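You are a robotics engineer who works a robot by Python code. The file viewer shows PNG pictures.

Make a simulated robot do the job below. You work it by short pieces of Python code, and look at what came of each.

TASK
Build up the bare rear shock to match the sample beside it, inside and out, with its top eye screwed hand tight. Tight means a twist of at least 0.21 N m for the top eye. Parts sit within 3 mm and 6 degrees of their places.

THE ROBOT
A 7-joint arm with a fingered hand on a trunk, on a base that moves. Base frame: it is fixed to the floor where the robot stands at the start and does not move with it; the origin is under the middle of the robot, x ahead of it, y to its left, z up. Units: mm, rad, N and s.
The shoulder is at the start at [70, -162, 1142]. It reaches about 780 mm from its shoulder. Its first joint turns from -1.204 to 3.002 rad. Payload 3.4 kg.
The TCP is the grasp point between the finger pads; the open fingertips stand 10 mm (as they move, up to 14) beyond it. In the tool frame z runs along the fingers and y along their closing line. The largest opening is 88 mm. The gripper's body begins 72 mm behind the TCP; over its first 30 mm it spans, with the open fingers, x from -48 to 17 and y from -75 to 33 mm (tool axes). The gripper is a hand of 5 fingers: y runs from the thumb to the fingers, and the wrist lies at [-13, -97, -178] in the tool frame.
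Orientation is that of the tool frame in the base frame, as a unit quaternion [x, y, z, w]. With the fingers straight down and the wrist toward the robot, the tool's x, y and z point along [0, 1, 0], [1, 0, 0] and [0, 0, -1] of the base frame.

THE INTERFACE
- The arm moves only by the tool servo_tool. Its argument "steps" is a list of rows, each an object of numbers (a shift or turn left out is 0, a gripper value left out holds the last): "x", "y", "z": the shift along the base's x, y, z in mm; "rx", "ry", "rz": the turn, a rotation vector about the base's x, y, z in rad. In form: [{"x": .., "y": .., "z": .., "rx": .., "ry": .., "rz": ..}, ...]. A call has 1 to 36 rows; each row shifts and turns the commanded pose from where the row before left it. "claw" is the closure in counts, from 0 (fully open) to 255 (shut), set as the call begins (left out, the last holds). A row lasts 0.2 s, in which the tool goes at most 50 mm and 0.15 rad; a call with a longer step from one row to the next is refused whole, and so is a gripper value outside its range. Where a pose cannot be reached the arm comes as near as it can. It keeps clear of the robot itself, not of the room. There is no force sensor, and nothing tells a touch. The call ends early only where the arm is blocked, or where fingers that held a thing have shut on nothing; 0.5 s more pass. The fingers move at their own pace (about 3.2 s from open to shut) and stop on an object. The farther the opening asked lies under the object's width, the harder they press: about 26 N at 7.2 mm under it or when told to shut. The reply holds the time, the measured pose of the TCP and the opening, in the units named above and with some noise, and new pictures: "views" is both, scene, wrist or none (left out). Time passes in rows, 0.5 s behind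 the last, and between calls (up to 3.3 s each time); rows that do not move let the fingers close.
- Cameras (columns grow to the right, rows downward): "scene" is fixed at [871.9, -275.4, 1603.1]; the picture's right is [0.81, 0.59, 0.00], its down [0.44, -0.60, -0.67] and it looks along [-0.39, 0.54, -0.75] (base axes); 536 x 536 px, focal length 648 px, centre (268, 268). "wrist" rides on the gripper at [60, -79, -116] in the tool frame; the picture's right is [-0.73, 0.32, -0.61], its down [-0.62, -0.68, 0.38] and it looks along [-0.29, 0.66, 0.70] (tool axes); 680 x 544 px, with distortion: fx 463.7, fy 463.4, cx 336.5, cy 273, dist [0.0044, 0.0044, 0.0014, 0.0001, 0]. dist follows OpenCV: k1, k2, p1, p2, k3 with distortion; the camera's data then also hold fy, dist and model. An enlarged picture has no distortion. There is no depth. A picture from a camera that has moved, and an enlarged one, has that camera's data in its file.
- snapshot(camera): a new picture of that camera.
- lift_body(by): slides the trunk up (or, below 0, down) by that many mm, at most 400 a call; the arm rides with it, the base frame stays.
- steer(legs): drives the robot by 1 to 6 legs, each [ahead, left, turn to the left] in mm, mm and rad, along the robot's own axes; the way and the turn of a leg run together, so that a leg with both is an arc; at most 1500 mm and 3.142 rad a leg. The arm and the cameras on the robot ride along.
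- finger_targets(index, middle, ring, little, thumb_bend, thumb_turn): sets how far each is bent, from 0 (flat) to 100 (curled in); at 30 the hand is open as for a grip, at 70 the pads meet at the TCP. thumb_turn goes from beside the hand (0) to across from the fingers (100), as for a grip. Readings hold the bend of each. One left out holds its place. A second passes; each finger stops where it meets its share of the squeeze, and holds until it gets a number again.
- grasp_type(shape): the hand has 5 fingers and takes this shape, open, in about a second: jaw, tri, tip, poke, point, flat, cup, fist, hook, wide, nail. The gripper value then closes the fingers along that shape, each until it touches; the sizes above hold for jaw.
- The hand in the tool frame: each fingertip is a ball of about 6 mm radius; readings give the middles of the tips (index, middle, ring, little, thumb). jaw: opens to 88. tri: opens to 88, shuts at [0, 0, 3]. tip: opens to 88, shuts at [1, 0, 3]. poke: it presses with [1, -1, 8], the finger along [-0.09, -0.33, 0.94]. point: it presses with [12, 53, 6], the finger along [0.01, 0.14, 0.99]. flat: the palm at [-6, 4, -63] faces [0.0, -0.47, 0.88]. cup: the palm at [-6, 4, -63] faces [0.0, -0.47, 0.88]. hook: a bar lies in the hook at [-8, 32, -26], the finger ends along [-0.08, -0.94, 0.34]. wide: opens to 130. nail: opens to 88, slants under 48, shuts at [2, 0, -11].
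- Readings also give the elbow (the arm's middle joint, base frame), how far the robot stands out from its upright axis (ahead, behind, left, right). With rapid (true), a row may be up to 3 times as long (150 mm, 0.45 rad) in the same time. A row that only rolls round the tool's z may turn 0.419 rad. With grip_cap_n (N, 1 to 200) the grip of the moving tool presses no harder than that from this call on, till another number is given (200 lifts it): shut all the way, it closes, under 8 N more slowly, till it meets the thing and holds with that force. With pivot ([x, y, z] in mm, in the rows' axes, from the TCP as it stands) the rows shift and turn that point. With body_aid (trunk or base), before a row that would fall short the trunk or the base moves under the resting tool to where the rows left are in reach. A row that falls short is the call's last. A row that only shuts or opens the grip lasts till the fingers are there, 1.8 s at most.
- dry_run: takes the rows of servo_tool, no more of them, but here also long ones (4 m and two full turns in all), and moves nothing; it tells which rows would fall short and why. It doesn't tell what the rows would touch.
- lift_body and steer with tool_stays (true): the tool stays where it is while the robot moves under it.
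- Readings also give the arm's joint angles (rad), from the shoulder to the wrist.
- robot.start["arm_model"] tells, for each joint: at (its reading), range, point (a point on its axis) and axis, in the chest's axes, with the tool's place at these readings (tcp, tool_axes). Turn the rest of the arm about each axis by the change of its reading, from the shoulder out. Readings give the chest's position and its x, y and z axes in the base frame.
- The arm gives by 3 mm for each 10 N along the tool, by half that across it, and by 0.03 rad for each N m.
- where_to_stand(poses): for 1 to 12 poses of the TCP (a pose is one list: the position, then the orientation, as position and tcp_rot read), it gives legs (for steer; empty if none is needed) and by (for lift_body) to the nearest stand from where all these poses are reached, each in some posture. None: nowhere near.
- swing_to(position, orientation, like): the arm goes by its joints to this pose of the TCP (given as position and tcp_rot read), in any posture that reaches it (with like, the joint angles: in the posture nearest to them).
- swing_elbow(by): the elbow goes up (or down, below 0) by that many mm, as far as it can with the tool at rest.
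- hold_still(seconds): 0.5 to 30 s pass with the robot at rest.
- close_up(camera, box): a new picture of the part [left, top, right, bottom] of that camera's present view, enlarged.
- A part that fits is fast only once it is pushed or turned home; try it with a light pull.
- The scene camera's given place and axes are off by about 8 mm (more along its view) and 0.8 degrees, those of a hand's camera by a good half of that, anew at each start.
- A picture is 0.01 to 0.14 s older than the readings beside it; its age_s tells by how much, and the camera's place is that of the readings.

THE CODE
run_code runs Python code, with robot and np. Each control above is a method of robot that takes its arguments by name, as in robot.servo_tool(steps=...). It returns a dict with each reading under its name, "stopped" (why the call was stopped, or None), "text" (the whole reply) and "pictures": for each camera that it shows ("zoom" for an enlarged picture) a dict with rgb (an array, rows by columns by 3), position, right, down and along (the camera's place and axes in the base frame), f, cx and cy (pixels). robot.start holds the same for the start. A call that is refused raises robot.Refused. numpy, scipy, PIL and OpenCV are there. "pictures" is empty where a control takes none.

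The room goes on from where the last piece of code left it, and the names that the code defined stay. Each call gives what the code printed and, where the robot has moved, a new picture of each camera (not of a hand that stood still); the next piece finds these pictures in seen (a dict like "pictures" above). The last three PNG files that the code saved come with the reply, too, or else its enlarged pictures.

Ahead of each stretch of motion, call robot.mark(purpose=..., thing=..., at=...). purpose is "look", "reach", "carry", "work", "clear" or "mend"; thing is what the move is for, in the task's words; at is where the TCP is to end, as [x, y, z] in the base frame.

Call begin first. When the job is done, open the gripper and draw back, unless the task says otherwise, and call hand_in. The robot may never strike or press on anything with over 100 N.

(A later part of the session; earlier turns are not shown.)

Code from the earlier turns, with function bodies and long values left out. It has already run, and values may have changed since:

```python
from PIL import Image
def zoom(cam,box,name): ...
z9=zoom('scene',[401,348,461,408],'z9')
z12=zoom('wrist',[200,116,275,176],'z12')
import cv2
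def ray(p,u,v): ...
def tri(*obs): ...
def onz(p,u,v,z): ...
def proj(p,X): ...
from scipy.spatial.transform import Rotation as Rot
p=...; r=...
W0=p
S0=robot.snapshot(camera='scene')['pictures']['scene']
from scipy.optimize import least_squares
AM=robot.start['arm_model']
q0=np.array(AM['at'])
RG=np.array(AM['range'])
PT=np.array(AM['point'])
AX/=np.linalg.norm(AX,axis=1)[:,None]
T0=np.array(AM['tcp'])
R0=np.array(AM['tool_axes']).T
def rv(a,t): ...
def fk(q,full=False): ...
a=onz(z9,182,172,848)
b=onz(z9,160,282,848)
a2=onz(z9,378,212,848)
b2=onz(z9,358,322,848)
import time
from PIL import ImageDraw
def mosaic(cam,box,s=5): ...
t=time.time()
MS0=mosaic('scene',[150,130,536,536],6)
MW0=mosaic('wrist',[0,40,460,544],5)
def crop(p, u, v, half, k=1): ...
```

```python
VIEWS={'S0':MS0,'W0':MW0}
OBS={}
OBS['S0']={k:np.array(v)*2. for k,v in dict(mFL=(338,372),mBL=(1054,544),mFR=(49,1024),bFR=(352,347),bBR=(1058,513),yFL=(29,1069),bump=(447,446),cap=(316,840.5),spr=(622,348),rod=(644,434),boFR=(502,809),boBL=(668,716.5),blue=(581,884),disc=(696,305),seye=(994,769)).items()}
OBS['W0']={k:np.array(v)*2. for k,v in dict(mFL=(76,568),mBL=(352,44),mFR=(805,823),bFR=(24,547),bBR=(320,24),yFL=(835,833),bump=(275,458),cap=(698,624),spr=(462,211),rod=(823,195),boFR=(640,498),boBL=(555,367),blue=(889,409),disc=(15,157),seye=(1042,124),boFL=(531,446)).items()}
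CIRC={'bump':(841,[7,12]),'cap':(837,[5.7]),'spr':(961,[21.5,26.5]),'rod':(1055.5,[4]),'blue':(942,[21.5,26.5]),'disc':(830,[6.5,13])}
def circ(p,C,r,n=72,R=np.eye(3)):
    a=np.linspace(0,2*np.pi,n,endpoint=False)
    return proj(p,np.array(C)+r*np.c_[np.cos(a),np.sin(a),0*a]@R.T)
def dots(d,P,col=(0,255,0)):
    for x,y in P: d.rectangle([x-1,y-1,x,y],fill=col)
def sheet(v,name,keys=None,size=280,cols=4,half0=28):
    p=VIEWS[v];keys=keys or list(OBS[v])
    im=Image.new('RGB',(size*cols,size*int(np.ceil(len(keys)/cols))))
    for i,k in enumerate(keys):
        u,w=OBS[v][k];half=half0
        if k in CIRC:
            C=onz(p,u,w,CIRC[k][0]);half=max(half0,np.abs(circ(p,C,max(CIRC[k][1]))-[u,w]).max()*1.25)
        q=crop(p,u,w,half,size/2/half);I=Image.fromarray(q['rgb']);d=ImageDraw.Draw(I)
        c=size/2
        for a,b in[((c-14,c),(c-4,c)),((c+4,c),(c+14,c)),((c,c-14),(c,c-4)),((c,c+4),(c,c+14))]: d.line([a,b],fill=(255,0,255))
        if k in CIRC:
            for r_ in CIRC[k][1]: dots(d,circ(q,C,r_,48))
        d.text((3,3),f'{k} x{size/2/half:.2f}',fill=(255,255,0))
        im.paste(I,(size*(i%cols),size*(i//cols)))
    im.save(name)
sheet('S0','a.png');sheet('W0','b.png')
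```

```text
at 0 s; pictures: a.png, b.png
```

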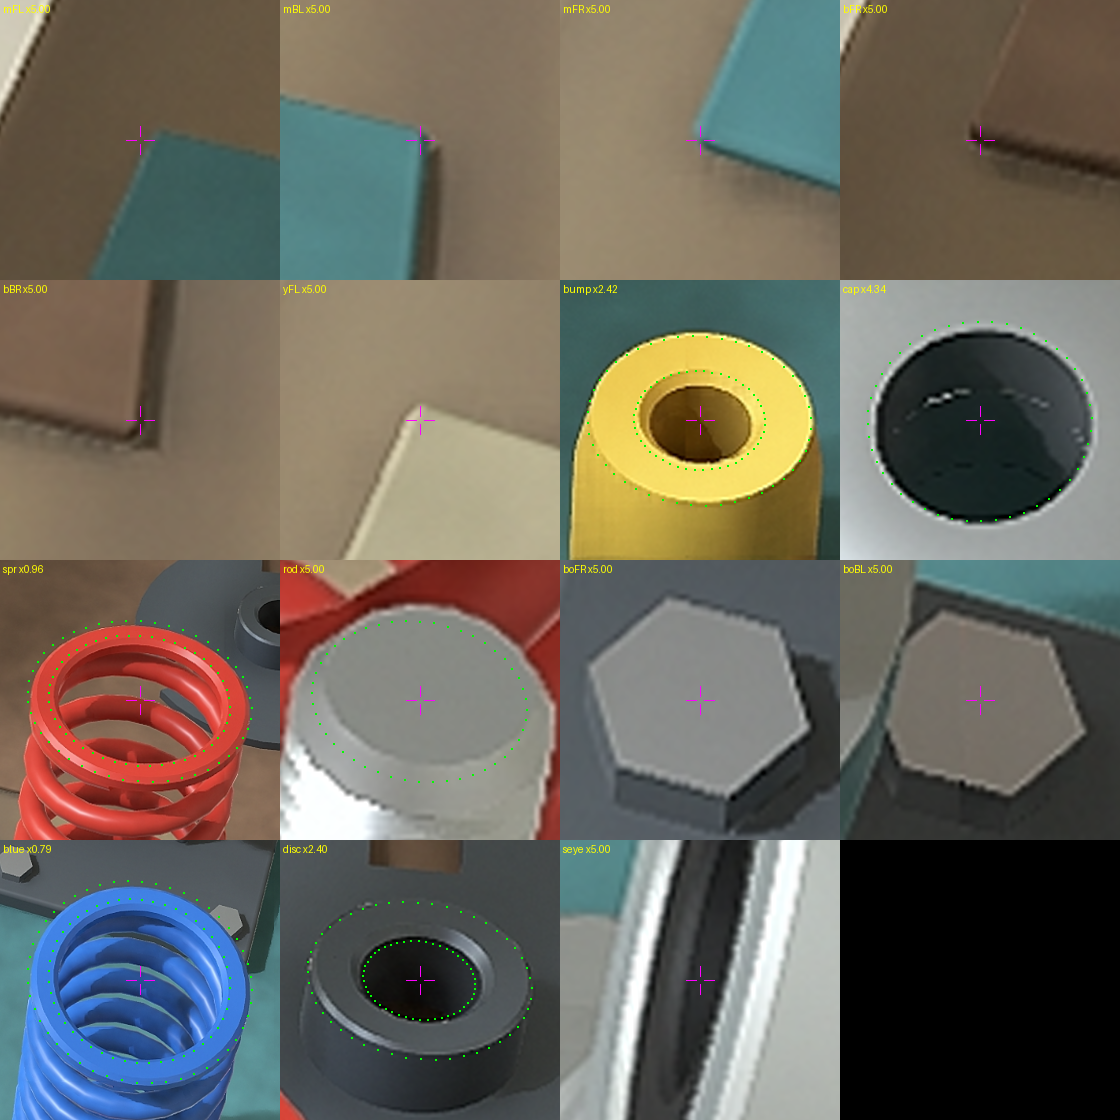

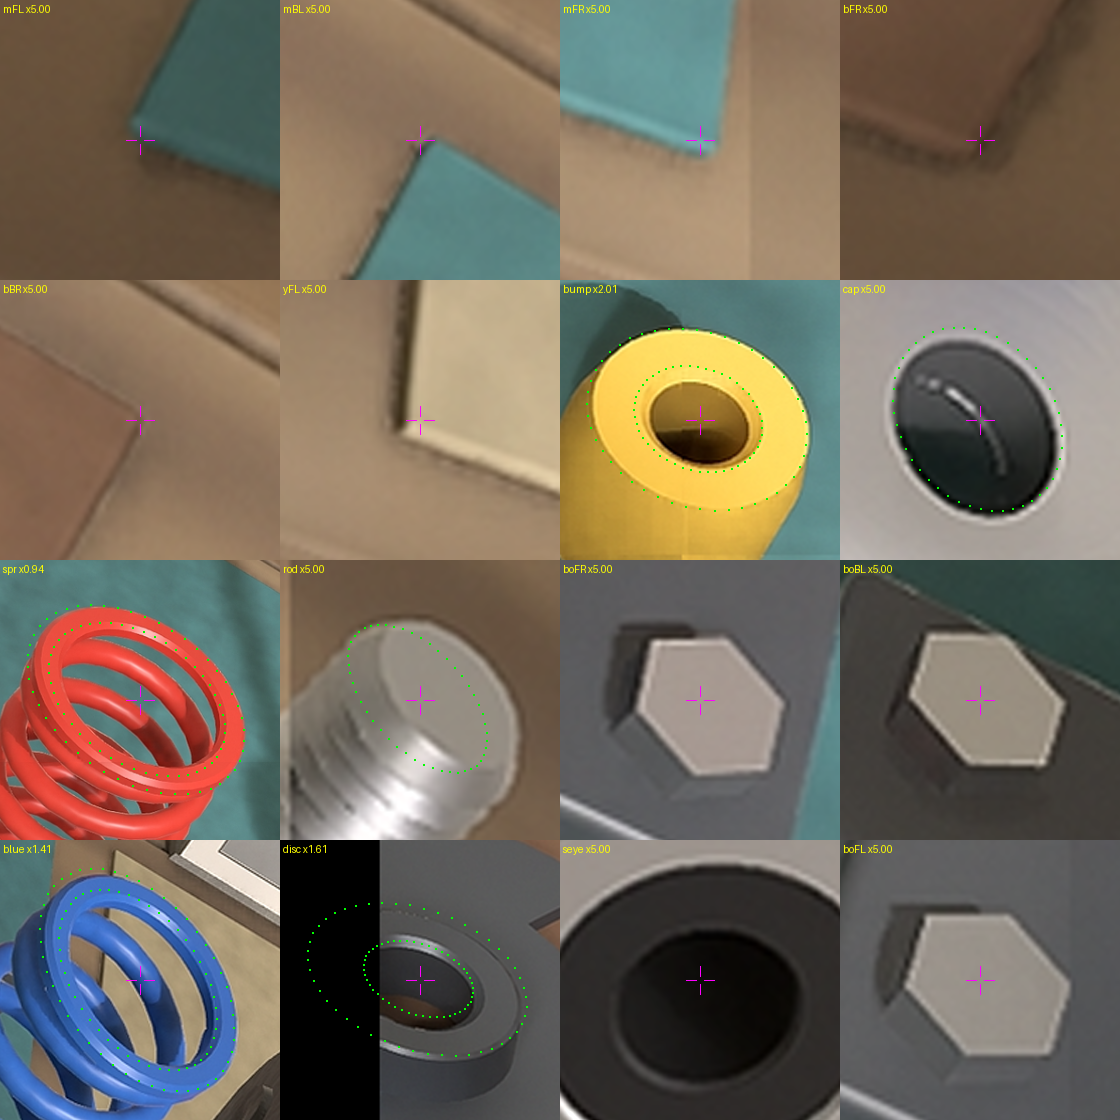

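```python
def nudge(v,d):
    for k,(a,b,s) in d.items(): OBS[v][k]=OBS[v][k]+np.array([a,b])/s
nudge('S0',dict(mFL=(14,-9,5),mBL=(6,-7,5),mFR=(-4,-1,5),bFR=(-8,-14,5),bBR=(-3,7,5),yFL=(-4,-13,5),bump=(0,-3,2.42),cap=(4,5,4.34),spr=(-1,1,.96),rod=(5,-13,5),boFR=(-2,-3,5),boBL=(0,2,5),blue=(0,-1,.79),disc=(2,-4,2.4)))
nudge('W0',dict(mFL=(-6,-17,5),mBL=(15,1,5),mFR=(14,12,5),bFR=(-5,4,5),bBR=(3,-4,5),yFL=(-14,5,5),bump=(2,0,2),cap=(-2,7,5),spr=(3,-3,.94),rod=(27,-8,5),boFR=(11,6,5),boBL=(7,-1,5),blue=(4,-2,1.41),disc=(1,-3,1.61),boFL=(9,4,5)))
for v in OBS: OBS[v].pop('seye')
def camR(p):
    M=np.c_[p['right'],p['down'],p['along']];U,_,V=np.linalg.svd(M);return U@V
def corr(p,c):
    R=camR(p);q=dict(p);q['position']=np.array(p['position'])+R@c[:3];R=R@Rot.from_rotvec(c[3:6]/1000).as_matrix()
    q['right'],q['down'],q['along']=R.T;return q
SIG={'spr':2.,'blue':2.,'disc':2.}
FLAT=[['mFL','mBL','mFR','bFR','bBR','yFL'],['boFR','boBL','boFL','boBR']]
CAL={}
def bundle(sp=0.4,sr=1.2,verbose=True):
    keys=sorted({k for v in OBS for k in OBS[v]});wv=[v for v in OBS if v[0]=='W']
    X0=[]
    for k in keys:
        o=[(VIEWS[v],*OBS[v][k]) for v in OBS if k in OBS[v]]
        X0.append(tri(*o)[0] if len(o)>1 else onz(*o[0],827))
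    n=12+6*len(wv)
    def un(x):
        cams={}
        for v in OBS:
            if v[0]=='S':cams[v]=corr(VIEWS[v],x[:6])
            else:
                e=x[12+6*wv.index(v):][:6].copy()
                e[:3]+=np.cross(e[3:]/1000,-np.array([-1.7,27.6,150.7]))
                cams[v]=corr(VIEWS[v],x[6:12]+e)
        return cams,dict(zip(keys,x[n:].reshape(-1,3)))
    def res(x):
        cams,P=un(x);r=[x[:3]/[6,6,10],x[3:6]/10,x[6:9]/[3.5,3.5,5],x[9:12]/6,(x[12:n].reshape(-1,6)/([sp]*3+[sr]*3)).ravel()]
        for v in OBS:
            ks=list(OBS[v]);X=np.array([P[k] for k in ks]);e=proj(cams[v],X)-np.array([OBS[v][k] for k in ks])
            mm=((X-cams[v]['position'])@cams[v]['along'])/cams[v]['f']
            r.append((e*mm[:,None]/0.18/np.array([SIG.get(k,1.) for k in ks])[:,None]).ravel())
        for g in FLAT:
            z=np.array([P[k][2] for k in g if k in P]);r.append((z-z.mean())/0.1)
        return np.concatenate(r)
    s=least_squares(res,np.r_[np.zeros(n),np.ravel(X0)])
    cams,P=un(s.x);sd=np.sqrt(np.diag(np.linalg.pinv(s.jac.T@s.jac)))
    CAL.update(S=s.x[:6],W=s.x[6:12],P=P,cams=cams,e=dict(zip(wv,s.x[12:n].reshape(-1,6))))
    if verbose:
        print('chi2',2*s.cost,'dof',len(s.fun)-len(s.x));print('S',s.x[:6],sd[:6]);print('W',s.x[6:12],sd[6:12])
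        for v in wv:print(v,CAL['e'][v])
        for i,k in enumerate(keys):print(k,P[k].round(1),sd[n+3*i:n+3*i+3].round(1),{v:float(np.linalg.norm(proj(cams[v],P[k])[0]-OBS[v][k]).round(1)) for v in OBS if k in OBS[v]})
bundle()
def Rdown(yaw,th=0):
    a=np.radians(yaw);R=np.array([[-np.sin(a),np.cos(a),0],[np.cos(a),np.sin(a),0],[0,0,-1.]]).T
    return R@rv([0,1,0],np.radians(th))
print(Rdown(0,25).T@[0,0,1])
MID=RG.mean(1);HALF=(RG[:,1]-RG[:,0])/2
def ik(q,p,R,it=25,ns=0.15):
    q=q.copy()
    for i in range(it):
        t,Rr,P,A=fk(q,True)
        e=np.r_[(p-t)/300,Rot.from_matrix(R@Rr.T).as_rotvec()]
        J=np.r_[np.cross(A,t-P).T/300,A.T]
        Jp=J.T@np.linalg.inv(J@J.T+1e-4*np.eye(6))
        u=(q-MID)/HALF;g=-(u**5)/HALF*(ns if i<it-4 else 0)*3
        dq=Jp@e+(np.eye(7)-Jp@J)@g
        dq*=min(1,0.3/(np.abs(dq).max()+1e-9));q=np.clip(q+dq,RG[:,0],RG[:,1])
    return q,np.linalg.norm(e)
def tochest(st,p,R):
    Rz=rv([0,0,1],st[2]);return Rz.T@(np.array(p,float)-[st[0],st[1],st[3]]),Rz.T@R
POS=[('bump',[525,293,835],-25,25),('over',[679,183,1100],-25,25),('down',[679,183,980],-25,25),('spr',[612,298,955],0,0),('sprup',[612,298,1220],0,0),('sprov',[679,183,1220],0,0),('cap',[608,70,833],0,0),('capov',[679,183,1090],0,0),('eyeov',[771,247,1100],-72,0),('eye',[771,247,850],-72,0)]+[('s%d'%y,[679,183,1085],y,0) for y in(-72,-27,18,63,108)]
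U=np.array([np.cos(.314),np.sin(.314)]);V=np.array([-U[1],U[0]])
def ev(st,pr=False):
    q=q0.copy();worst=9
    for n,p,y,th in POS:
        q,e=ik(q,*tochest(st,p,Rdown(y,th)))
        m=np.minimum(q-RG[:,0],RG[:,1]-q);m[3]=min(m[3],q[3]-0.4);mm=min(m.min(),abs(q[1]-1.571)-0.1) if e<0.005 else -e
        worst=min(worst,mm)
        if pr:print(n,q,round(e,4),round(mm,2))
    return worst
out=[];t=time.time()
for v in(-100,0,80,160,240):
    for h in(18,33,48,63):
        for z in(1142,1220,1300,1380):
            b=U*215+V*v;st=(b[0],b[1],np.radians(h),z);out.append((round(ev(st),2),v,h,z))
out.sort(reverse=True);print(out[:20],time.time()-t)
```

```text
chi2 7.6063180341212275 dof 22
S [ 6.502 -3.514  1.121 -7.187  1.747  3.505] [4.422 4.742 7.725 1.041 3.602 3.431]
W [ 0.703  2.401  0.591 -3.697  1.809  2.206] [3.42  3.191 4.353 2.975 4.356 3.271]
W0 [ 0.009  0.031  0.004 -0.106  0.06   0.091]
bBR [804.4 456.7 810.6] [6.2 6.2 7.4] {'S0': 0.1, 'W0': 0.2}
bFR [435.1 340.  810.6] [3.8 4.8 7.4] {'S0': 0.2, 'W0': 0.2}
blue [740.3  63.5 944.3] [5.2 4.  6.1] {'S0': 0.8, 'W0': 0.5}
boBL [703.6 222.6 822.4] [5.  4.3 7.2] {'S0': 0.1, 'W0': 0.1}
boFL [644.5 204.1 822.4] [4.6 4.1 7.2] {'W0': 0.0}
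boFR [666.6 135.6 822.4] [4.7 3.9 7.2] {'S0': 0.2, 'W0': 0.1}
bump [530.4 293.  834.1] [4.  4.4 7. ] {'S0': 0.3, 'W0': 0.3}
cap [611.4  68.7 832.9] [4.3 3.8 7.1] {'S0': 0.2, 'W0': 0.1}
disc [581.9 469.2 824.2] [4.5 6.  7.2] {'S0': 0.7, 'W0': 0.7}
mBL [810.6 437.2 810.6] [6.2 6.  7.4] {'S0': 0.1, 'W0': 0.1}
mFL [441.  320.6 810.6] [3.7 4.6 7.4] {'S0': 0.3, 'W0': 0.3}
mFR [562.5 -58.2 810.5] [4.  4.1 7.4] {'S0': 0.4, 'W0': 0.4}
rod [ 685.5  180.9 1054.1] [4.8 3.8 4.9] {'S0': 0.3, 'W0': 0.3}
spr [618.1 297.3 957.9] [4.5 4.3 5.7] {'S0': 0.8, 'W0': 0.8}
yFL [568.7 -77.6 810.6] [4.1 4.2 7.4] {'S0': 0.4, 'W0': 0.3}
[ 0.423  0.    -0.906]
[(np.float64(-0.51), -100, 48, 1300), (np.float64(-0.53), -100, 48, 1220), (np.float64(-0.56), -100, 63, 1300), (np.float64(-0.57), -100, 33, 1300), (np.float64(-0.6), 80, 63, 1380), (np.float64(-0.61), -100, 63, 1220), (np.float64(-0.62), 160, 63, 1380), (np.float64(-0.63), 0, 33, 1142), (np.float64(-0.63), -100, 63, 1380), (np.float64(-0.67), 0, 48, 1142), (np.float64(-0.67), -100, 33, 1220), (np.float64(-0.69), 0, 33, 1220), (np.float64(-0.7), 160, 48, 1380), (np.float64(-0.73), 0, 48, 1220), (np.float64(-0.75), 0, 18, 1220), (np.float64(-0.77), -100, 48, 1142), (np.float64(-0.78), 0, 33, 1300), (np.float64(-0.83), 240, 48, 1300), (np.float64(-0.83), 0, 48, 1300), (np.float64(-0.84), 0, 18, 1300)] 5.857212543487549
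at 0 s; pictures: none, as the robot has not moved
```

```python
b=U*215+V*80
ev((b[0],b[1],np.radians(33),1300),True)
rng=np.random.default_rng(0)
def allik(st,p,R,n=60):
    S=[]
    for i in range(n):
        q,e=ik(rng.uniform(RG[:,0],RG[:,1]),*tochest(st,p,R),it=60)
        if e<0.003 and not any(np.abs(q-s).max()<0.5 for s in S):S.append(q)
    return S
st=(b[0],b[1],np.radians(33),1300)
for n,p,y,th in POS:
    print(n)
    for q in allik(st,p,Rdown(y,th)): print('   ',q,fk(q,True)[2][3].round())
print(robot.where_to_stand(poses=[list(map(float,p))+list(Rot.from_matrix(Rdown(y,th)).as_quat()) for n,p,y,th in POS[:1]+POS[2:3]+POS[5:]])['text'])
```

```text
bump [ 1.314 -0.012 -2.566  1.907 -2.553  1.414  0.53 ] 0.2311 -0.23
over [ 2.107  1.059 -2.417  2.442 -2.436  1.411 -0.454] 0.0 0.0
down [ 1.486  1.043 -2.183  2.258 -2.818  1.409 -0.379] 0.0 0.0
spr [ 1.761  0.281 -2.497  2.045 -2.306  1.249 -0.499] 0.0 0.07
sprup [ 2.535  0.405 -2.342  2.165 -1.556  1.208 -1.057] 0.0 0.21
sprov [ 2.584  0.924 -2.422  2.247 -1.772  1.348 -1.387] 0.0 0.07
cap [ 1.002  1.119 -2.176  2.1   -2.862  1.26  -0.808] 0.3594 -0.36
capov [ 2.112  0.977 -2.373  2.307 -2.22   1.341 -1.133] 0.0 0.07
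eyeov [ 2.008  0.263 -2.566  1.249 -1.197  1.414 -0.659] 0.1164 -0.12
eye [ 1.208  0.148 -2.208  0.514 -1.654  1.36  -0.744] 0.0 0.05
s-72 [ 2.155  0.464 -2.566  1.872 -1.351  1.414 -0.254] 0.0392 -0.04
s-27 [ 2.213  0.654 -2.566  2.195 -1.919  1.328 -0.627] 0.0141 -0.01
s18 [ 1.888  1.187 -2.1    2.319 -2.314  1.252 -1.574] 0.0 0.16
s63 [ 1.653  1.369 -1.806  2.145 -1.852  0.813 -2.79 ] 0.0 0.1
s108 [ 1.19   1.191 -1.188  1.744 -1.223  1.176 -3.002] 1.0205 -1.02
bump
    [-0.317 -0.116 -0.386  1.895  2.328  1.138 -1.543] [   0. -115. -299.]
    [-0.313 -0.108 -0.393  1.895 -0.81  -1.146  1.606] [   1. -117. -299.]
over
    [-0.78   2.341  0.343  2.441 -2.448  1.19  -0.184] [ 245. -376.  139.]
down
    [ 1.466  1.049 -2.158  2.258 -2.82   1.413 -0.392] [ 242. -417.  -34.]
spr
    [ 1.763  0.279 -2.5    2.045 -2.305  1.247 -0.497] [ 371. -230.   35.]
    [ 1.698  0.353 -2.404  2.045  0.807 -1.329  2.566] [ 367. -250.   17.]
sprup
    [ 2.53   0.409 -2.336  2.165  1.583 -1.215  2.084] [ 253. -265.  228.]
    [ 2.535  0.405 -2.342  2.165 -1.556  1.208 -1.057] [ 253. -264.  229.]
sprov
    [-0.4    2.372  0.477  2.247  1.424 -1.139  1.792] [ 183. -367.  203.]
    [-0.396  2.377  0.47   2.247 -1.715  1.132 -1.348] [ 183. -366.  204.]
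    [ 2.577  0.928 -2.413  2.247  1.367 -1.355  1.753] [ 195. -397.  158.]
    [ 2.583  0.924 -2.422  2.247 -1.772  1.348 -1.388] [ 195. -396.  159.]
cap
    [-0.254  0.97  -0.568  2.066 -0.084 -1.188  1.581] [  46. -407. -187.]
    [ 1.216 -0.324  2.485  2.066  0.093 -1.152 -2.006] [ 342.  -80. -125.]
    [-0.421  0.164  0.212  2.066 -0.075 -1.103  0.529] [ -29. -218. -289.]
    [ 0.339  1.173 -1.362  2.066 -0.06  -1.217  2.005] [ 124. -435. -135.]
    [ 0.99   1.118 -2.169  2.066 -0.034 -1.232  2.337] [ 192. -429.  -99.]
    [ 2.967  2.113  2.45   2.065 -0.08  -1.194  1.671] [  61. -416. -176.]
capov
    [ 2.102  0.982 -2.36   2.307  0.921 -1.348  2.003] [ 242. -407.   78.]
    [ 2.128  0.968 -2.394  2.307 -2.218  1.329 -1.123] [ 243. -405.   84.]
    [-0.818  2.357  0.455  2.307  0.94  -1.126  2.178] [ 253. -371.  137.]
    [-0.807  2.374  0.435  2.307 -2.202  1.108 -0.95 ] [ 254. -367.  141.]
eyeov
eye
    [ 1.203  0.151 -2.181  0.514 -1.68   1.367 -0.745] [ 352. -185. -126.]
    [ 1.187  0.161 -2.105  0.512  1.389 -1.388  2.393] [ 351. -186. -129.]
    [ 1.036 -0.274  1.433  0.512 -2.016 -1.216  1.856] [ 335. -105. -152.]
    [ 0.966 -0.254  1.115  0.513  1.43   1.296 -1.311] [ 328. -108. -163.]
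    [ 1.136 -0.267  1.866  0.513  0.695  1.126 -1.21 ] [ 343. -106. -136.]
s-72
s-27
    [-0.892  2.536  0.51   2.194  1.24  -1.266  2.537] [ 289. -326.  145.]
    [-0.882  2.551  0.493  2.195 -1.897  1.249 -0.598] [ 290. -322.  148.]
s18
    [ 1.807  1.202 -2.003  2.319  0.825 -1.28   1.54 ] [ 205. -440.   20.]
    [-0.785  2.224  0.405  2.319 -2.348  0.959 -1.267] [ 227. -400.  120.]
    [ 1.831  1.198 -2.032  2.319 -2.316  1.272 -1.594] [ 205. -440.   23.]
    [-0.784  2.225  0.403  2.318  0.794 -0.958  1.876] [ 228. -400.  121.]
s63
    [ 1.31   1.372 -1.42   2.145  1.279 -0.889  0.322] [ 157. -459.  -19.]
    [ 0.76   1.306 -0.782  2.145  1.251 -1.043  0.263] [ 154. -454.  -59.]
    [ 2.23  -0.119  2.49   2.145 -1.249 -1.048 -2.512] [ 328. -142.  171.]
    [-0.668  2.053  0.277  2.145  1.283 -0.399  0.561] [ 185. -431.  101.]
    [-0.617  2.177  0.142  2.145 -1.94   0.261 -2.435] [ 197. -413.  130.]
    [ 2.256 -0.084  2.523  2.145  1.882  1.     0.611] [ 324. -152.  178.]
    [-0.598  2.368 -0.012  2.145  0.357 -0.087  1.646] [ 218. -377.  166.]
    [-0.606  2.487 -0.094  2.145  2.251  0.133 -0.189] [ 232. -351.  184.]
    [ 1.127  1.363 -1.213  2.145 -1.869  0.931 -2.836] [ 156. -458.  -29.]
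s108
    [ 1.454  1.258 -1.555  1.807  2.013 -1.044 -0.915] [ 191. -446.  -14.]
    [-0.82   2.162  0.351  1.806 -0.452  0.664  1.74 ] [ 220. -412.  103.]
    [2.206 0.06  2.566 1.806 1.239 1.167 0.444] [ 332. -195.  163.]
    [-0.743  2.509 -0.044  1.807 -2.781 -0.644 -2.079] [ 259. -345.  164.]
    [ 1.584  1.256 -1.716  1.807 -1.086  1.003  2.202] [ 193. -446.   -2.]
    [ 1.064  1.224 -1.06   1.807 -1.254  1.185  2.289] [ 189. -443.  -50.]
    [-0.931  2.048  0.569  1.806  2.447 -0.745 -1.21 ] [ 209. -429.   73.]
legs: [[225.0, 225.0, 0.0], [0.0, 0.0, 0.262]]
by: 100.0
at 0 s; pictures: scene, wrist
```

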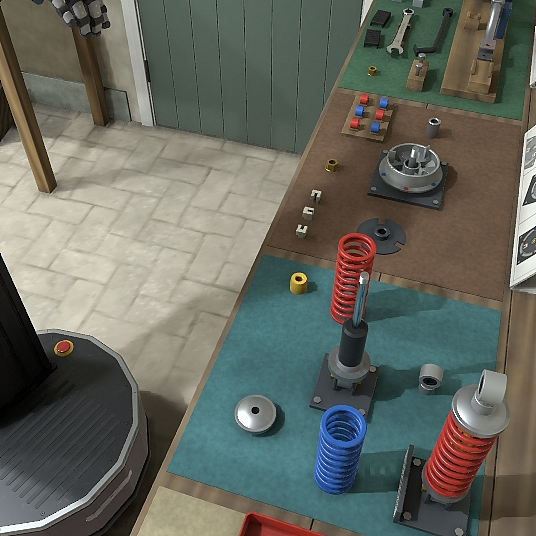

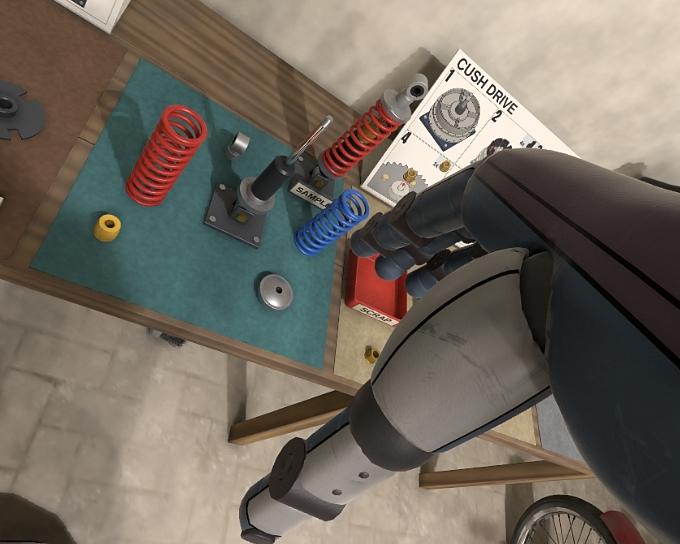

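```python
tz,Rz0,Pz,Az=fk(np.zeros(7),True);print(Pz.round(1),Az.round(3),tz,Rz0,sep='\n')
```

```text
[[  70.   -94.7    0. ]
 [  70.  -161.3   -0.1]
 [  70.1 -161.3  -92.7]
 [  98.6 -161.3 -308.9]
 [  70.  -161.3 -392.5]
 [  70.1 -161.4 -569.9]
 [  70.1 -161.4 -624.9]]
[[ 0. -1.  0.]
 [-1. -0.  0.]
 [ 0. -0. -1.]
 [ 0. -1.  0.]
 [ 0. -0. -1.]
 [-0. -1.  0.]
 [ 0. -0. -1.]]
[  40.433 -148.771 -770.231]
[[-0.     0.799 -0.602]
 [ 1.    -0.    -0.   ]
 [-0.    -0.602 -0.799]]
at 0 s; pictures: none, as the robot has not moved
```

```python
SH=np.array([70,-161.3,0]);E0=np.array([28.6,0,-308.9]);F0=np.array([-28.6,0,-261.]);WT=Rz0.T@(Pz[5]-tz)
_q4=np.linspace(0.2,2.6,500);_d=np.array([np.linalg.norm(E0+rv([0,-1,0],a)@F0) for a in _q4])
PSI=np.radians(np.arange(-180,180,4.))
def aik(st,p,R,flip=False):
    p,R=tochest(st,p,R);w=p+R@WT-SH;d=np.linalg.norm(w)
    if d>_d[0] or d<_d[-1]:return None
    q4=np.interp(-d,-_d,_q4);R4=rv([0,-1,0],q4);w0=(E0+R4@F0)/d
    B0=np.c_[w0,[0,1,0],np.cross(w0,[0,1,0])];w=w/d
    h=np.cross([0,0,1],w);h/=np.linalg.norm(h);B=np.c_[w,h,np.cross(w,h)]
    Rs=Rot.from_rotvec(-PSI[:,None]*w)*Rot.from_matrix(B@B0.T)
    a=-Rs.as_euler('YXZ');Rw=(Rs*Rot.from_matrix(R4)).inv()*Rot.from_matrix(R@Rz0.T)
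    b=-Rw.as_euler('ZYZ')
    if not flip:b=np.c_[b[:,0]+np.pi,-b[:,1],b[:,2]+np.pi]
    b=(b+np.pi)%(2*np.pi)-np.pi
    return np.c_[a,np.full(len(a),q4),b]
def best(st,p,R,flip=False):
    Q=aik(st,p,R,flip)
    if Q is None:return -1,None
    m=np.minimum(Q-RG[:,0],RG[:,1]-Q);m[:,3]=np.minimum(m[:,3],Q[:,3]-0.3);m=m.min(1);m[PSI<0]=-1
    i=m.argmax();return m[i],np.r_[Q[i],np.degrees(PSI[i])]
print(best((0,0,0,1141.5),[291.9,162,1249],Rdown(0)))
YW=np.arange(-102,200,15)
def row(st,p,th=0): return ' '.join('%4d'%(100*m) if m>0 else '   .' for m in [best(st,p,Rdown(y,th))[0] for y in YW])
print(' '*22,' '.join('%4d'%y for y in YW))
for u,v,h in[(200,0,18),(200,150,18),(200,300,18),(220,200,48),(250,300,18),(250,300,48),(250,400,18)]:
    for z in(1142,1300,1440):
        b=U*u+V*v;st=(b[0],b[1],np.radians(h),z)
        print('%3d %3d %2d %4d rod   '%(u,v,h,z),row(st,[685,181,1085]))
        print('                eye   ',row(st,[777,246,845]))
```

```text
(np.float64(0.05702468994363308), array([  2.91 ,  -0.081,  -1.766,   1.597,  -0.867,   1.352,  -1.614, 164.   ]))
                       -102  -87  -72  -57  -42  -27  -12    3   18   33   48   63   78   93  108  123  138  153  168  183  198
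200   0 18 1142 rod       .    .    .    .    8   17   24   31   38   45   51   24   23   46   39   21    0    .    .    .    .
                eye       .    .    .    .   11   21   30   40   49   60   54   14   49   48    .    .    .    .    .    .    .
200   0 18 1300 rod       .    .    0    7   13   18   23   27   34   44   55   49    7   43   58   44   27    9    .    .    .
                eye       .    .    .    .    .    .   20   40   47   52   27   24    .    .    .    .    .    .    .    .    .
200   0 18 1440 rod       .    .    3    8   13   17   21   25   33   28   39   55   22   54   68   53   34   15    .    .    .
                eye       .    .    .    .    .    .    .    .    .    .    .    .    .    .    .    .    .    .    .    .    .
200 150 18 1142 rod       .    .    .    .    6   11   17   25   31   41   18   11   41   29   16    .    .    .    .    .    .
                eye       .    .    1   10   20   25   36   46   60   61   10   39   65   43    .    .    .    .    .    .    .
200 150 18 1300 rod       .    .    1    4    9   15   18   29   42   49   37    3   46   51   39   23    8    .    .    .    .
                eye       .    .    .    .   22   44   48   44   47   60   43   26    .    .    .    .    .    .    .    .    .
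200 150 18 1440 rod       0    4    9   11   12   16   25   27   25   40   51   25   62   68   51   36   18    2    .    .    .
                eye       .    .    .    .    .    .    .    .    .    .    .    .    .    .    .    .    .    .    .    .    .
200 300 18 1142 rod       .    .    .    .    0    7   14   21   27    1   16   25   14    .    .    .    .    .    .    .    .
                eye       .    .   10   19   28   37   50   63   54   14   49   50    1    .    .    .    .    .    .    .    .
200 300 18 1300 rod       .    .    0    3   11   17   30   41   56   10   20   54   43   27    9    .    .    .    .    .    .
                eye       .    .    .    .   26   46   54   54   29   27    .    .    .    .    .    .    .    .    .    .    .
200 300 18 1440 rod       4    8   12   17   23   32   33   36   56   29   40   78   60   39   16    .    .    .    .    .    .
                eye       .    .    .    .    .    .    .    .    .    .    .    .    .    .    .    .    .    .    .    .    .
220 200 48 1142 rod       .    .    .    0    .    .    .    .    .    .    .    .    .    1    4    .    .    .    .    .    .
                eye       .    .    .    2    3   11   24   39   51   43   10   37   67   49   31   11    .    .    .    .    .
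220 200 48 1300 rod       .    .    .    .    .    7   14    0   16   18   12   19   18   23   28   20   12    4    .    .    .
                eye      10   19   25   28   34   39   23   11   23   50   74   81   62   37    .    .    .    .    .    .    .
220 200 48 1440 rod       .    .    .    .    0    8   11   13   31   23   23   40   40   36   33   34   21   12    6    0    .
                eye       .    .    .    .    .   26   30    .   31    8    .    .    .    .    .    .    .    .    .    .    .
250 300 18 1142 rod       .    .    .    .    .    .    5   13   19    6    5   20   14    2    .    .    .    .    .    .    .
                eye       .    3    8   15   23   30   42   58   68   20   30   67   50   28    .    .    .    .    .    .    .
250 300 18 1300 rod       .    .    .    .    2    8   22   34   47   15    9   51   42   30   16    2    .    .    .    .    .
                eye       .    .   27   32   40   44   34   30   54   40   57   29    .    .    .    .    .    .    .    .    .
250 300 18 1440 rod       5    7    7   10   16   25   22   27   47   45   32   78   68   49   32   16    3    .    .    .    .
                eye       .    .    .    .    .    .    .    .    .    .    .    .    .    .    .    .    .    .    .    .    .
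250 300 48 1142 rod       7    2    .    .    .    .    .    .    .    .    .    .    .    .    .    .    .    .    .    .    .
                eye       .    .    .    .    1   10   22   32   32   22   31   38   34   28   10    .    .    .    .    .    .
250 300 48 1300 rod      12   15   20   22   16    3    .    5   11    .   11    6    .    5   13   10    2    .    .    1    8
                eye      20   27   32   39   45   28   12   21   48   96   81   62   36    .    .    .    .    .    .    .    .
250 300 48 1440 rod       .    .    .    9   16   12   18   34   18   23   35   28   29   31   23    9    6    .    .    .    .
                eye       .    .    .    .   17   31    .   28    3    .    .    .    .    .    .    .    .    .    .    .    .
250 400 18 1142 rod       .    .    .    .    .    .    1    9    9   10   13    6    .    .    .    .    .    .    .    .    .
                eye       .    7   15   23   33   43   58   67   16   34   67   40    .    .    .    .    .    .    .    .    .
250 400 18 1300 rod       .    .    .    0    9   20   34   46    9   12   50   38   23    6    .    .    .    .    .    .    .
                eye       .    .    .   37   55   52   53   60   43   21    .    .    .    .    .    .    .    .    .    .    .
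250 400 18 1440 rod       7   10   15   21   31   35   36   55   34   42   82   62   41   15    .    .    .    .    .    .    .
                eye       .    .    .    .    .    .    .    .    .    .    .    .    .    .    .    .    .    .    .    .    .
at 0 s; pictures: none, as the robot has not moved
```

```python
print('brush',onz(MW0,380*2,730*2,20)[:2]@np.c_[U,V])
def mm(st,L,y,th=0): return min(best(st,p,Rdown(y,th),True)[0] for p in L)
LB=[[530,293,828],[530,293,1090],[685,181,1090],[685,181,978]]
LS=[[618,297,950],[618,297,1215],[685,181,1215],[685,181,1025]]
LC=[[611,69,830],[611,69,1080],[685,181,1080],[685,181,1040]]
out=[];t=time.time()
for u in(150,190,230):
  for v in(150,220,290,360):
    for h in(3,18,33,48):
      for z in(1142,1220,1300):
        b=U*u+V*v;st=(b[0],b[1],np.radians(h),z);st2=st[:3]+(1440,)
        e=max((min(mm(st,[[777,246,845],[777,246,1100]],-72,th),mm(st2,[[777,246,1110]],-72,th)),th) for th in(0,15))
        if e[0]<0.0:continue
        bm=max((mm(st,LB,y,25),y) for y in(-25,-10))
        s=max((mm(st,LS,y),y) for y in(-10,10,30))
        c=max((mm(st,LC,y),y) for y in(-10,10,30))
        ms=np.array([best(st2,[685,181,1085],Rdown(y),True)[0] for y in YW])
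        sc=max((ms[i:i+13].min(),YW[i]) for i in range(len(YW)-12))
        out.append((round(min(e[0],bm[0],s[0],c[0],sc[0]),2),u,v,h,z,[(round(float(a),2),int(b_)) for a,b_ in(e,bm,s,c,sc)]))
out.sort(reverse=True)
for o in out[:25]:print(o)
print(time.time()-t)
```

```text
brush [ 810.168 -141.949]
(np.float64(0.07), 230, 360, 3, 1142, [(0.09, 15), (0.09, -10), (0.25, 10), (0.28, 10), (0.07, -102)])
(np.float64(0.04), 190, 360, 18, 1142, [(0.04, 15), (0.07, -10), (0.14, 10), (0.17, 30), (0.08, -102)])
(np.float64(0.04), 150, 360, 33, 1220, [(0.04, 15), (0.07, -10), (0.07, 30), (0.1, 10), (0.08, -102)])
(np.float64(0.03), 190, 290, 3, 1142, [(0.03, 15), (0.16, -10), (0.31, 30), (0.38, 30), (0.08, -87)])
(np.float64(0.02), 230, 220, 3, 1142, [(0.03, 15), (0.02, -10), (0.37, 30), (0.35, 30), (0.16, -57)])
(np.float64(0.02), 230, 150, 3, 1220, [(0.06, 15), (0.02, -10), (0.44, 30), (0.22, 30), (0.12, -57)])
(np.float64(0.02), 190, 360, 18, 1220, [(0.09, 15), (0.02, -10), (0.24, 30), (0.22, 10), (0.08, -102)])
(np.float64(0.01), 230, 360, 3, 1220, [(0.16, 15), (0.01, -10), (0.38, 30), (0.44, 30), (0.07, -102)])
(np.float64(0.01), 230, 290, 3, 1142, [(0.06, 15), (0.01, -10), (0.32, 30), (0.3, 30), (0.14, -72)])
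(np.float64(0.01), 190, 290, 18, 1142, [(0.01, 15), (0.01, -10), (0.2, 30), (0.1, 30), (0.12, -72)])
(np.float64(0.01), 190, 150, 18, 1220, [(0.03, 15), (0.01, -25), (0.37, 30), (0.23, 30), (0.12, -57)])
(np.float64(-0.02), 150, 360, 48, 1300, [(0.03, 15), (0.07, -10), (-0.02, 30), (0.15, 10), (0.1, -102)])
(np.float64(-0.04), 190, 360, 33, 1300, [(0.09, 15), (-0.04, -10), (0.07, 30), (0.22, 10), (0.1, -87)])
(np.float64(-0.05), 230, 220, 3, 1220, [(0.1, 15), (-0.05, -25), (0.43, 30), (0.38, 30), (0.16, -57)])
(np.float64(-0.05), 150, 290, 33, 1220, [(0.03, 15), (-0.05, -10), (0.13, 30), (0.11, 30), (0.08, -87)])
(np.float64(-0.07), 230, 290, 3, 1220, [(0.11, 15), (-0.07, -10), (0.4, 30), (0.47, 30), (0.14, -72)])
(np.float64(-0.07), 230, 150, 18, 1300, [(0.06, 15), (-0.07, -25), (0.3, 30), (0.09, 30), (0.14, -27)])
(np.float64(-0.07), 190, 360, 48, 1300, [(0.01, 15), (-0.03, -10), (-0.07, -10), (0.13, 10), (0.07, -87)])
(np.float64(-0.08), 190, 290, 18, 1220, [(0.07, 15), (-0.08, -10), (0.3, 30), (0.23, 30), (0.12, -72)])
(np.float64(-0.08), 190, 220, 18, 1220, [(0.04, 15), (-0.08, -25), (0.33, 30), (0.26, 30), (0.12, -57)])
(np.float64(-0.08), 150, 360, 48, 1220, [(0.01, 15), (0.01, -10), (-0.08, 30), (0.01, 10), (0.1, -102)])
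(np.float64(-0.14), 190, 360, 48, 1220, [(0.11, 15), (-0.05, -10), (-0.14, 30), (-0.02, 10), (0.07, -87)])
(np.float64(-0.15), 150, 360, 48, 1142, [(0.06, 15), (-0.12, -10), (-0.12, 30), (-0.15, 10), (0.1, -102)])
(np.float64(-0.17), 190, 360, 48, 1142, [(0.16, 15), (-0.15, -10), (-0.17, 30), (-0.16, 10), (0.07, -87)])
(np.float64(-0.55), 230, 360, 48, 1142, [(0.05, 15), (-0.14, -10), (-0.55, 30), (-0.18, 10), (0.04, -72)])
1.3612651824951172
at 0 s; pictures: none, as the robot has not moved
```

```python
def Rt(yaw,th=0,pit=0): return Rdown(yaw)@rv([1,0,0],np.radians(pit))@rv([0,1,0],np.radians(th))
print(Rt(0,0,10)@WT)
def mm(st,L,y,th=0,pit=0,fl=True): return min(best(st,p,Rt(y,th,pit),fl)[0] for p in L)
out=[];t=time.time()
for u in(170,200,230):
  for v in(150,200,250,300,350):
    for h in(-10,0,10,20,30):
        b=U*u+V*v;s3=(b[0],b[1],np.radians(h));st2=s3+(1440,)
        e=max((min(mm(s3+(z,),[[777,246,845],[777,246,960]],-72,0,5),mm(st2,[[777,246,1110]],-72,0,5)),z) for z in(1142,1200,1250,1300))
        if e[0]<0.0:continue
        bm=max((mm(s3+(z,),LB,-10,25),z) for z in(1080,1142,1220))
        bm2=max((mm(s3+(z,),LB,-10,25,0,False),z) for z in(1080,1142,1220))
        s=max((mm(s3+(bm[1],),LS,y),y) for y in(-10,10,30))
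        c=max((mm(s3+(bm[1],),LC,y),y) for y in(-10,10,30))
        ms=np.array([best(st2,[685,181,1085],Rt(y,0,5),True)[0] for y in YW])
        sc=max((ms[i:i+13].min(),YW[i]) for i in range(len(YW)-12))
        out.append((round(float(min(e[0],bm[0],s[0],c[0],sc[0])),2),u,v,h,[(round(float(a),2),int(b_)) for a,b_ in(e,bm,bm2,s,c,sc)]))
out.sort(reverse=True)
for o in out[:20]:print(o)
```

```text
[-64.441 -12.645 191.937]
(0.01, 230, 350, 10, [(0.13, 1200), (0.01, 1142), (0.01, 1142), (0.21, 10), (0.13, 30), (0.16, -87)])
(0.01, 230, 150, 10, [(0.02, 1200), (0.01, 1080), (0.01, 1080), (0.25, 30), (0.18, 30), (0.2, -42)])
(-0.01, 200, 350, 20, [(0.1, 1200), (-0.01, 1142), (-0.01, 1142), (0.11, 10), (0.11, 30), (0.15, -87)])
(-0.01, 170, 350, 30, [(0.03, 1142), (-0.01, 1220), (-0.01, 1220), (0.11, 30), (0.11, 10), (0.15, -87)])
(-0.02, 200, 150, 20, [(0.03, 1200), (-0.02, 1080), (-0.0, 1080), (0.19, 30), (-0.01, 30), (0.17, -42)])
(-0.03, 200, 300, 20, [(0.1, 1200), (-0.03, 1142), (-0.03, 1142), (0.16, 30), (0.07, 30), (0.18, -72)])
(-0.04, 230, 200, 10, [(0.06, 1200), (-0.04, 1142), (-0.05, 1142), (0.31, 30), (0.22, 30), (0.19, -42)])
(-0.04, 170, 200, 30, [(0.03, 1200), (-0.04, 1142), (-0.06, 1080), (0.11, 30), (-0.04, 30), (0.16, -42)])
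(-0.05, 230, 350, 20, [(0.16, 1250), (-0.05, 1142), (-0.05, 1142), (0.07, 30), (0.05, 30), (0.17, -72)])
(-0.05, 230, 300, 10, [(0.09, 1200), (-0.05, 1142), (-0.05, 1142), (0.25, 30), (0.13, 30), (0.17, -72)])
(-0.05, 200, 200, 20, [(0.05, 1200), (-0.05, 1142), (-0.06, 1080), (0.24, 30), (0.03, 30), (0.2, -42)])
(-0.05, 170, 250, 30, [(0.06, 1200), (-0.05, 1142), (-0.06, 1080), (0.07, 30), (-0.02, 30), (0.18, -57)])
(-0.06, 200, 250, 20, [(0.07, 1250), (-0.06, 1142), (-0.08, 1080), (0.19, 30), (0.03, 30), (0.17, -57)])
(-0.07, 230, 250, 10, [(0.11, 1250), (-0.07, 1142), (-0.08, 1080), (0.28, 30), (0.18, 30), (0.19, -57)])
(-0.09, 200, 350, 30, [(0.15, 1250), (-0.09, 1142), (-0.09, 1142), (-0.05, 30), (-0.03, 30), (0.15, -87)])
(-0.11, 230, 150, 20, [(0.08, 1250), (-0.11, 1142), (-0.11, 1142), (0.21, 30), (-0.01, 30), (0.2, -27)])
(-0.13, 170, 300, 30, [(0.07, 1200), (-0.13, 1080), (-0.13, 1080), (0.02, 30), (-0.04, 30), (0.17, -72)])
(-0.15, 170, 150, 30, [(0.01, 1200), (-0.04, 1080), (-0.01, 1080), (0.09, 30), (-0.15, 30), (0.17, -42)])
(-1.0, 230, 350, 30, [(0.2, 1300), (-1.0, 1220), (-1.0, 1220), (-0.12, 30), (0.04, 10), (0.14, -72)])
(-1.0, 230, 300, 30, [(0.15, 1300), (-1.0, 1220), (-1.0, 1220), (-0.01, 30), (0.03, 30), (0.14, -57)])
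at 0 s; pictures: none, as the robot has not moved
```

```python
LB=[[530,293,828],[530,293,1010],[685,181,1090],[685,181,978]]
out=[]
for u in(60,100,140,180):
  for v in(100,150,200,250,300):
    for h in(0,10,20):
      for z in(1142,1220):
        b=U*u+V*v;st=(b[0],b[1],np.radians(h),z)
        bm=(mm(st,LB,-10,25),0);bm2=(mm(st,LB,-10,25,0,False),0)
        s=max((mm(st,LS,y),y) for y in(-10,5,20))
        c=max((mm(st,LC,y),y) for y in(-10,5,20))
        out.append((round(float(min(bm[0],s[0],c[0])),2),u,v,h,z,[(round(float(a),2),int(b_)) for a,b_ in(bm,bm2,s,c)]))
out.sort(reverse=True)
for o in out[:16]:print(o)
out=[]
for u in(200,225,250):
  for v in(200,250,300,350):
    for h in(10,20,30,40):
        b=U*u+V*v;s3=(b[0],b[1],np.radians(h));st2=s3+(1440,)
        e=max((min(mm(s3+(z,),[[777,246,845],[777,246,960]],-72,0,5),mm(st2,[[777,246,1110]],-60,0,5)),z) for z in(1200,1250,1300))
        ms=np.array([best(st2,[685,181,1085],Rt(y,0,5),True)[0] for y in YW])
        sc=max((ms[i:i+13].min(),YW[i]) for i in range(len(YW)-12))
        out.append((round(float(min(e[0],sc[0])),2),u,v,h,[(round(float(a),2),int(b_)) for a,b_ in(e,sc)]))
out.sort(reverse=True)
for o in out[:16]:print(o)
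```

```text
(0.42, 100, 250, 0, 1220, [(0.46, 0), (-0.01, 0), (0.42, 20), (0.58, 20)])
(0.42, 100, 200, 0, 1220, [(0.42, 0), (0.04, 0), (0.44, 20), (0.54, 20)])
(0.41, 60, 200, 10, 1220, [(0.41, 0), (0.05, 0), (0.41, 20), (0.54, 20)])
(0.39, 100, 300, 10, 1220, [(0.39, 0), (-0.02, 0), (0.39, 20), (0.5, 20)])
(0.39, 100, 150, 0, 1220, [(0.39, 0), (0.13, 0), (0.39, 20), (0.54, 20)])
(0.39, 60, 150, 10, 1220, [(0.39, 0), (0.13, 0), (0.4, 20), (0.5, 20)])
(0.38, 100, 300, 0, 1220, [(0.49, 0), (0.03, 0), (0.38, 20), (0.58, 20)])
(0.38, 60, 250, 10, 1220, [(0.46, 0), (0.02, 0), (0.38, 20), (0.53, 20)])
(0.38, 60, 100, 10, 1220, [(0.38, 0), (0.22, 0), (0.38, 20), (0.49, 20)])
(0.37, 100, 250, 10, 1220, [(0.37, 0), (-0.07, 0), (0.39, 20), (0.52, 20)])
(0.36, 100, 200, 10, 1220, [(0.36, 0), (-0.03, 0), (0.42, 20), (0.49, 20)])
(0.36, 60, 250, 20, 1220, [(0.38, 0), (-0.04, 0), (0.36, 20), (0.48, 20)])
(0.36, 60, 200, 20, 1220, [(0.36, 0), (-0.02, 0), (0.38, 20), (0.44, 20)])
(0.35, 60, 300, 10, 1220, [(0.51, 0), (0.06, 0), (0.35, 5), (0.54, 20)])
(0.34, 140, 300, 0, 1220, [(0.34, 0), (-0.04, 0), (0.44, 20), (0.55, 20)])
(0.34, 140, 200, 0, 1220, [(0.34, 0), (-0.03, 0), (0.47, 20), (0.54, 20)])
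(0.17, 250, 300, 20, [(0.17, 1300), (0.17, -57)])
(0.17, 225, 350, 20, [(0.17, 1250), (0.17, -72)])
(0.16, 250, 350, 30, [(0.19, 1300), (0.16, -57)])
(0.16, 250, 350, 20, [(0.2, 1300), (0.16, -72)])
(0.16, 250, 350, 10, [(0.16, 1250), (0.18, -72)])
(0.16, 250, 300, 30, [(0.16, 1300), (0.17, -42)])
(0.16, 250, 250, 20, [(0.16, 1300), (0.17, -27)])
(0.15, 225, 350, 30, [(0.21, 1300), (0.15, -72)])
(0.15, 225, 300, 30, [(0.17, 1300), (0.15, -57)])
(0.15, 225, 250, 30, [(0.15, 1300), (0.17, -42)])
(0.15, 200, 350, 30, [(0.15, 1250), (0.15, -87)])
(0.14, 225, 250, 40, [(0.14, 1300), (0.14, -27)])
(0.14, 200, 300, 40, [(0.18, 1300), (0.14, -57)])
(0.14, 200, 250, 40, [(0.14, 1300), (0.16, -42)])
(0.14, 200, 200, 40, [(0.14, 1300), (0.17, -27)])
(0.13, 250, 300, 10, [(0.13, 1250), (0.19, -57)])
at 0 s; pictures: none, as the robot has not moved
```

```python
print('left legs',onz(S0,45,190,0),onz(S0,100,125,0))
stA=(18,269,np.radians(5),1220)
for H in([480,305,1100],[450,310,1150]):
    m,q=best(stA,H,Rt(-10,25),True);print(m,q)
    Q=aik(stA,H,Rt(-10,25),True);mg=np.minimum(Q-RG[:,0],RG[:,1]-Q).min(1)
    print(np.c_[np.degrees(PSI),mg,Q][mg>0][::2])
    Rz=rv([0,0,1],stA[2]);c=np.array([18,269,1220])
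    A=Rz@fk(q0)[0]+c;B=np.array(H)
    for s in np.linspace(0,1,11):
        t,R,P,_=fk(q0+(q[:7]-q0)*s,True);t=Rz@t+c
        k=np.clip((t-A)@(B-A)/((B-A)@(B-A)),0,1)
        print(round(s,1),t.round(),round(np.linalg.norm(t-A-k*(B-A))))
for p in LB: print(best(stA,p,Rt(-10,25),True))
```

```text
left legs [-869.202  715.335    0.   ] [-997.096 1121.786    0.   ]
0.24699096485861594 [  2.042   0.593  -1.961   2.266   0.993  -1.156   2.278 112.   ]
[[ 96.      0.035   1.764   0.647  -1.644   2.266   0.959  -1.378   2.121]
 [104.      0.146   1.907   0.629  -1.807   2.266   0.98   -1.268   2.199]
 [112.      0.247   2.042   0.593  -1.961   2.266   0.993  -1.156   2.278]
 [120.      0.247   2.166   0.541  -2.105   2.266   0.996  -1.044   2.36 ]
 [128.      0.247   2.276   0.475  -2.235   2.266   0.987  -0.932   2.448]
 [136.      0.212   2.372   0.398  -2.353   2.266   0.965  -0.821   2.545]
 [144.      0.106   2.455   0.311  -2.459   2.266   0.924  -0.713   2.658]
 [152.      0.01    2.527   0.218  -2.555   2.266   0.855  -0.609   2.795]]
0.0 [ 294.  458. 1327.] 0
0.1 [ 274.  493. 1310.] 44
0.2 [ 265.  521. 1317.] 71
0.3 [ 276.  538. 1334.] 83
0.4 [ 309.  541. 1347.] 87
0.5 [ 355.  529. 1344.] 95
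0.6 [ 404.  505. 1321.] 111
0.7 [ 445.  469. 1280.] 112
0.8 [ 474.  424. 1225.] 96
0.9 [ 487.  370. 1163.] 58
1.0 [ 480.  305. 1100.] 0
0.19145382046516923 [  2.23    0.572  -1.931   2.322   1.19   -1.163   2.295 116.   ]
[[100.      0.002   1.951   0.621  -1.623   2.322   1.15   -1.412   2.186]
 [108.      0.126   2.094   0.605  -1.78    2.322   1.173  -1.288   2.241]
 [116.      0.191   2.23    0.572  -1.931   2.322   1.19   -1.163   2.295]
 [124.      0.191   2.356   0.523  -2.071   2.322   1.199  -1.037   2.351]
 [132.      0.191   2.469   0.46   -2.199   2.322   1.201  -0.911   2.41 ]
 [140.      0.191   2.569   0.385  -2.315   2.322   1.193  -0.785   2.476]
 [148.      0.146   2.656   0.301  -2.42    2.322   1.17   -0.66    2.553]
 [156.      0.052   2.732   0.209  -2.514   2.322   1.123  -0.537   2.652]]
0.0 [ 294.  458. 1327.] 0
0.1 [ 267.  493. 1311.] 47
0.2 [ 250.  521. 1320.] 77
0.3 [ 255.  538. 1340.] 90
0.4 [ 283.  542. 1358.] 90
0.5 [ 325.  531. 1360.] 86
0.6 [ 370.  507. 1343.] 92
0.7 [ 411.  472. 1309.] 97
0.8 [ 440.  428. 1262.] 84
0.9 [ 454.  374. 1207.] 52
1.0 [ 450.  310. 1150.] 0
(np.float64(0.4864401446802096), array([  1.258,   0.524,  -2.013,   1.749,   0.239,  -0.927,   2.332, 104.   ]))
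(np.float64(0.42024618450614026), array([  1.867,   0.562,  -2.145,   2.078,   0.716,  -0.973,   2.323, 116.   ]))
(np.float64(0.6495094678485751), array([  1.819,   0.702,  -1.899,   1.401,   1.383,  -0.764,   1.258, 104.   ]))
(np.float64(0.7554634794714903), array([  1.509,   0.696,  -1.777,   1.356,   1.104,  -0.658,   1.352, 100.   ]))
at 0 s; pictures: none, as the robot has not moved
```

```python
LOG=[]
def upd(r,pr=True):
    global last,pos,Rc
    last=r;LOG.append({k:v for k,v in r.items() if k!='pictures'})
    pos=np.array(r['position']);Rc=Rot.from_quat(r['tcp_rot']).as_matrix()
    if pr:print('t',r['clock'],'pos',pos,'rot',r['tcp_rot'],'gap',r['finger_gap'],'stopped',r['stopped'],'\n  q',r['joint angles'],'chest',r['chest position'],'base',r['robot x, y, heading'])
    return r
robot.mark(purpose='reach',thing='yellow bumper',at=[480,305,1100])
upd(robot.steer(legs=[[7,269,0.087]]))
upd(robot.lift_body(by=78))
try:
    upd(robot.swing_to(position=[480,305,1100],orientation=list(Rot.from_matrix(Rt(-10,25)).as_quat()),like=[2.1,0.57,-2.03,2.266,0.995,-1.1,2.32]))
except robot.Refused as e: print('refused',e)
print(last['text'])
```

```text
t 2.3 pos [ 270.1  459.4 1250.4] rot [0.676, 0.737, 0.0, 0.0] gap 87.9 stopped None 
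  q [2.848, -0.077, -1.696, 1.592, -0.935, 1.41, -1.567] chest [-4.5, 271.8, 1141.0] base [-5.1, 274.6, 0.085]
t 3.8 pos [ 270.8  459.8 1326.2] rot [0.676, 0.737, 0.0, 0.0] gap 87.9 stopped None 
  q [2.848, -0.077, -1.698, 1.593, -0.937, 1.407, -1.566] chest [-4.0, 271.5, 1219.2] base [-5.0, 274.7, 0.085]
t 8.0 pos [ 480.7  305.4 1100. ] rot [0.748, 0.627, 0.167, -0.14] gap 88.0 stopped None 
  q [2.023, 0.597, -1.96, 2.18, 1.005, -1.114, 2.199] chest [-4.4, 269.8, 1219.6] base [-5.0, 274.6, 0.085]
clock: 8.0
position: [480.7, 305.4, 1100.0]
tcp_rot: [0.748, 0.627, 0.167, -0.14]
finger_gap: 88.0
shape: jaw
bend: [30.0, 30.0, 30.0, 30.0, 30.0, 97.0]
fingertips: [[4.5, 47.9, 2.2], [-9.3, 49.9, 3.3], [-23.4, 50.1, -0.2], [-36.4, 48.1, -15.4], [0.1, -49.4, 1.7]]
joint angles: [2.023, 0.597, -1.96, 2.18, 1.005, -1.114, 2.199]
elbow: [336.4, -12.3, 1328.3]
trunk travel left (down, up): [-706.0, 234.0]
robot x, y, heading: [-5.0, 274.6, 0.085]
stands out: [546.0, 261.0, 261.0, 384.0]
chest position: [-4.4, 269.8, 1219.6]
chest axes: [[0.9963, 0.086, -0.0008], [-0.086, 0.9963, 0.0013], [0.0009, -0.0012, 1.0]]
at 8 s; pictures: scene, wrist
```

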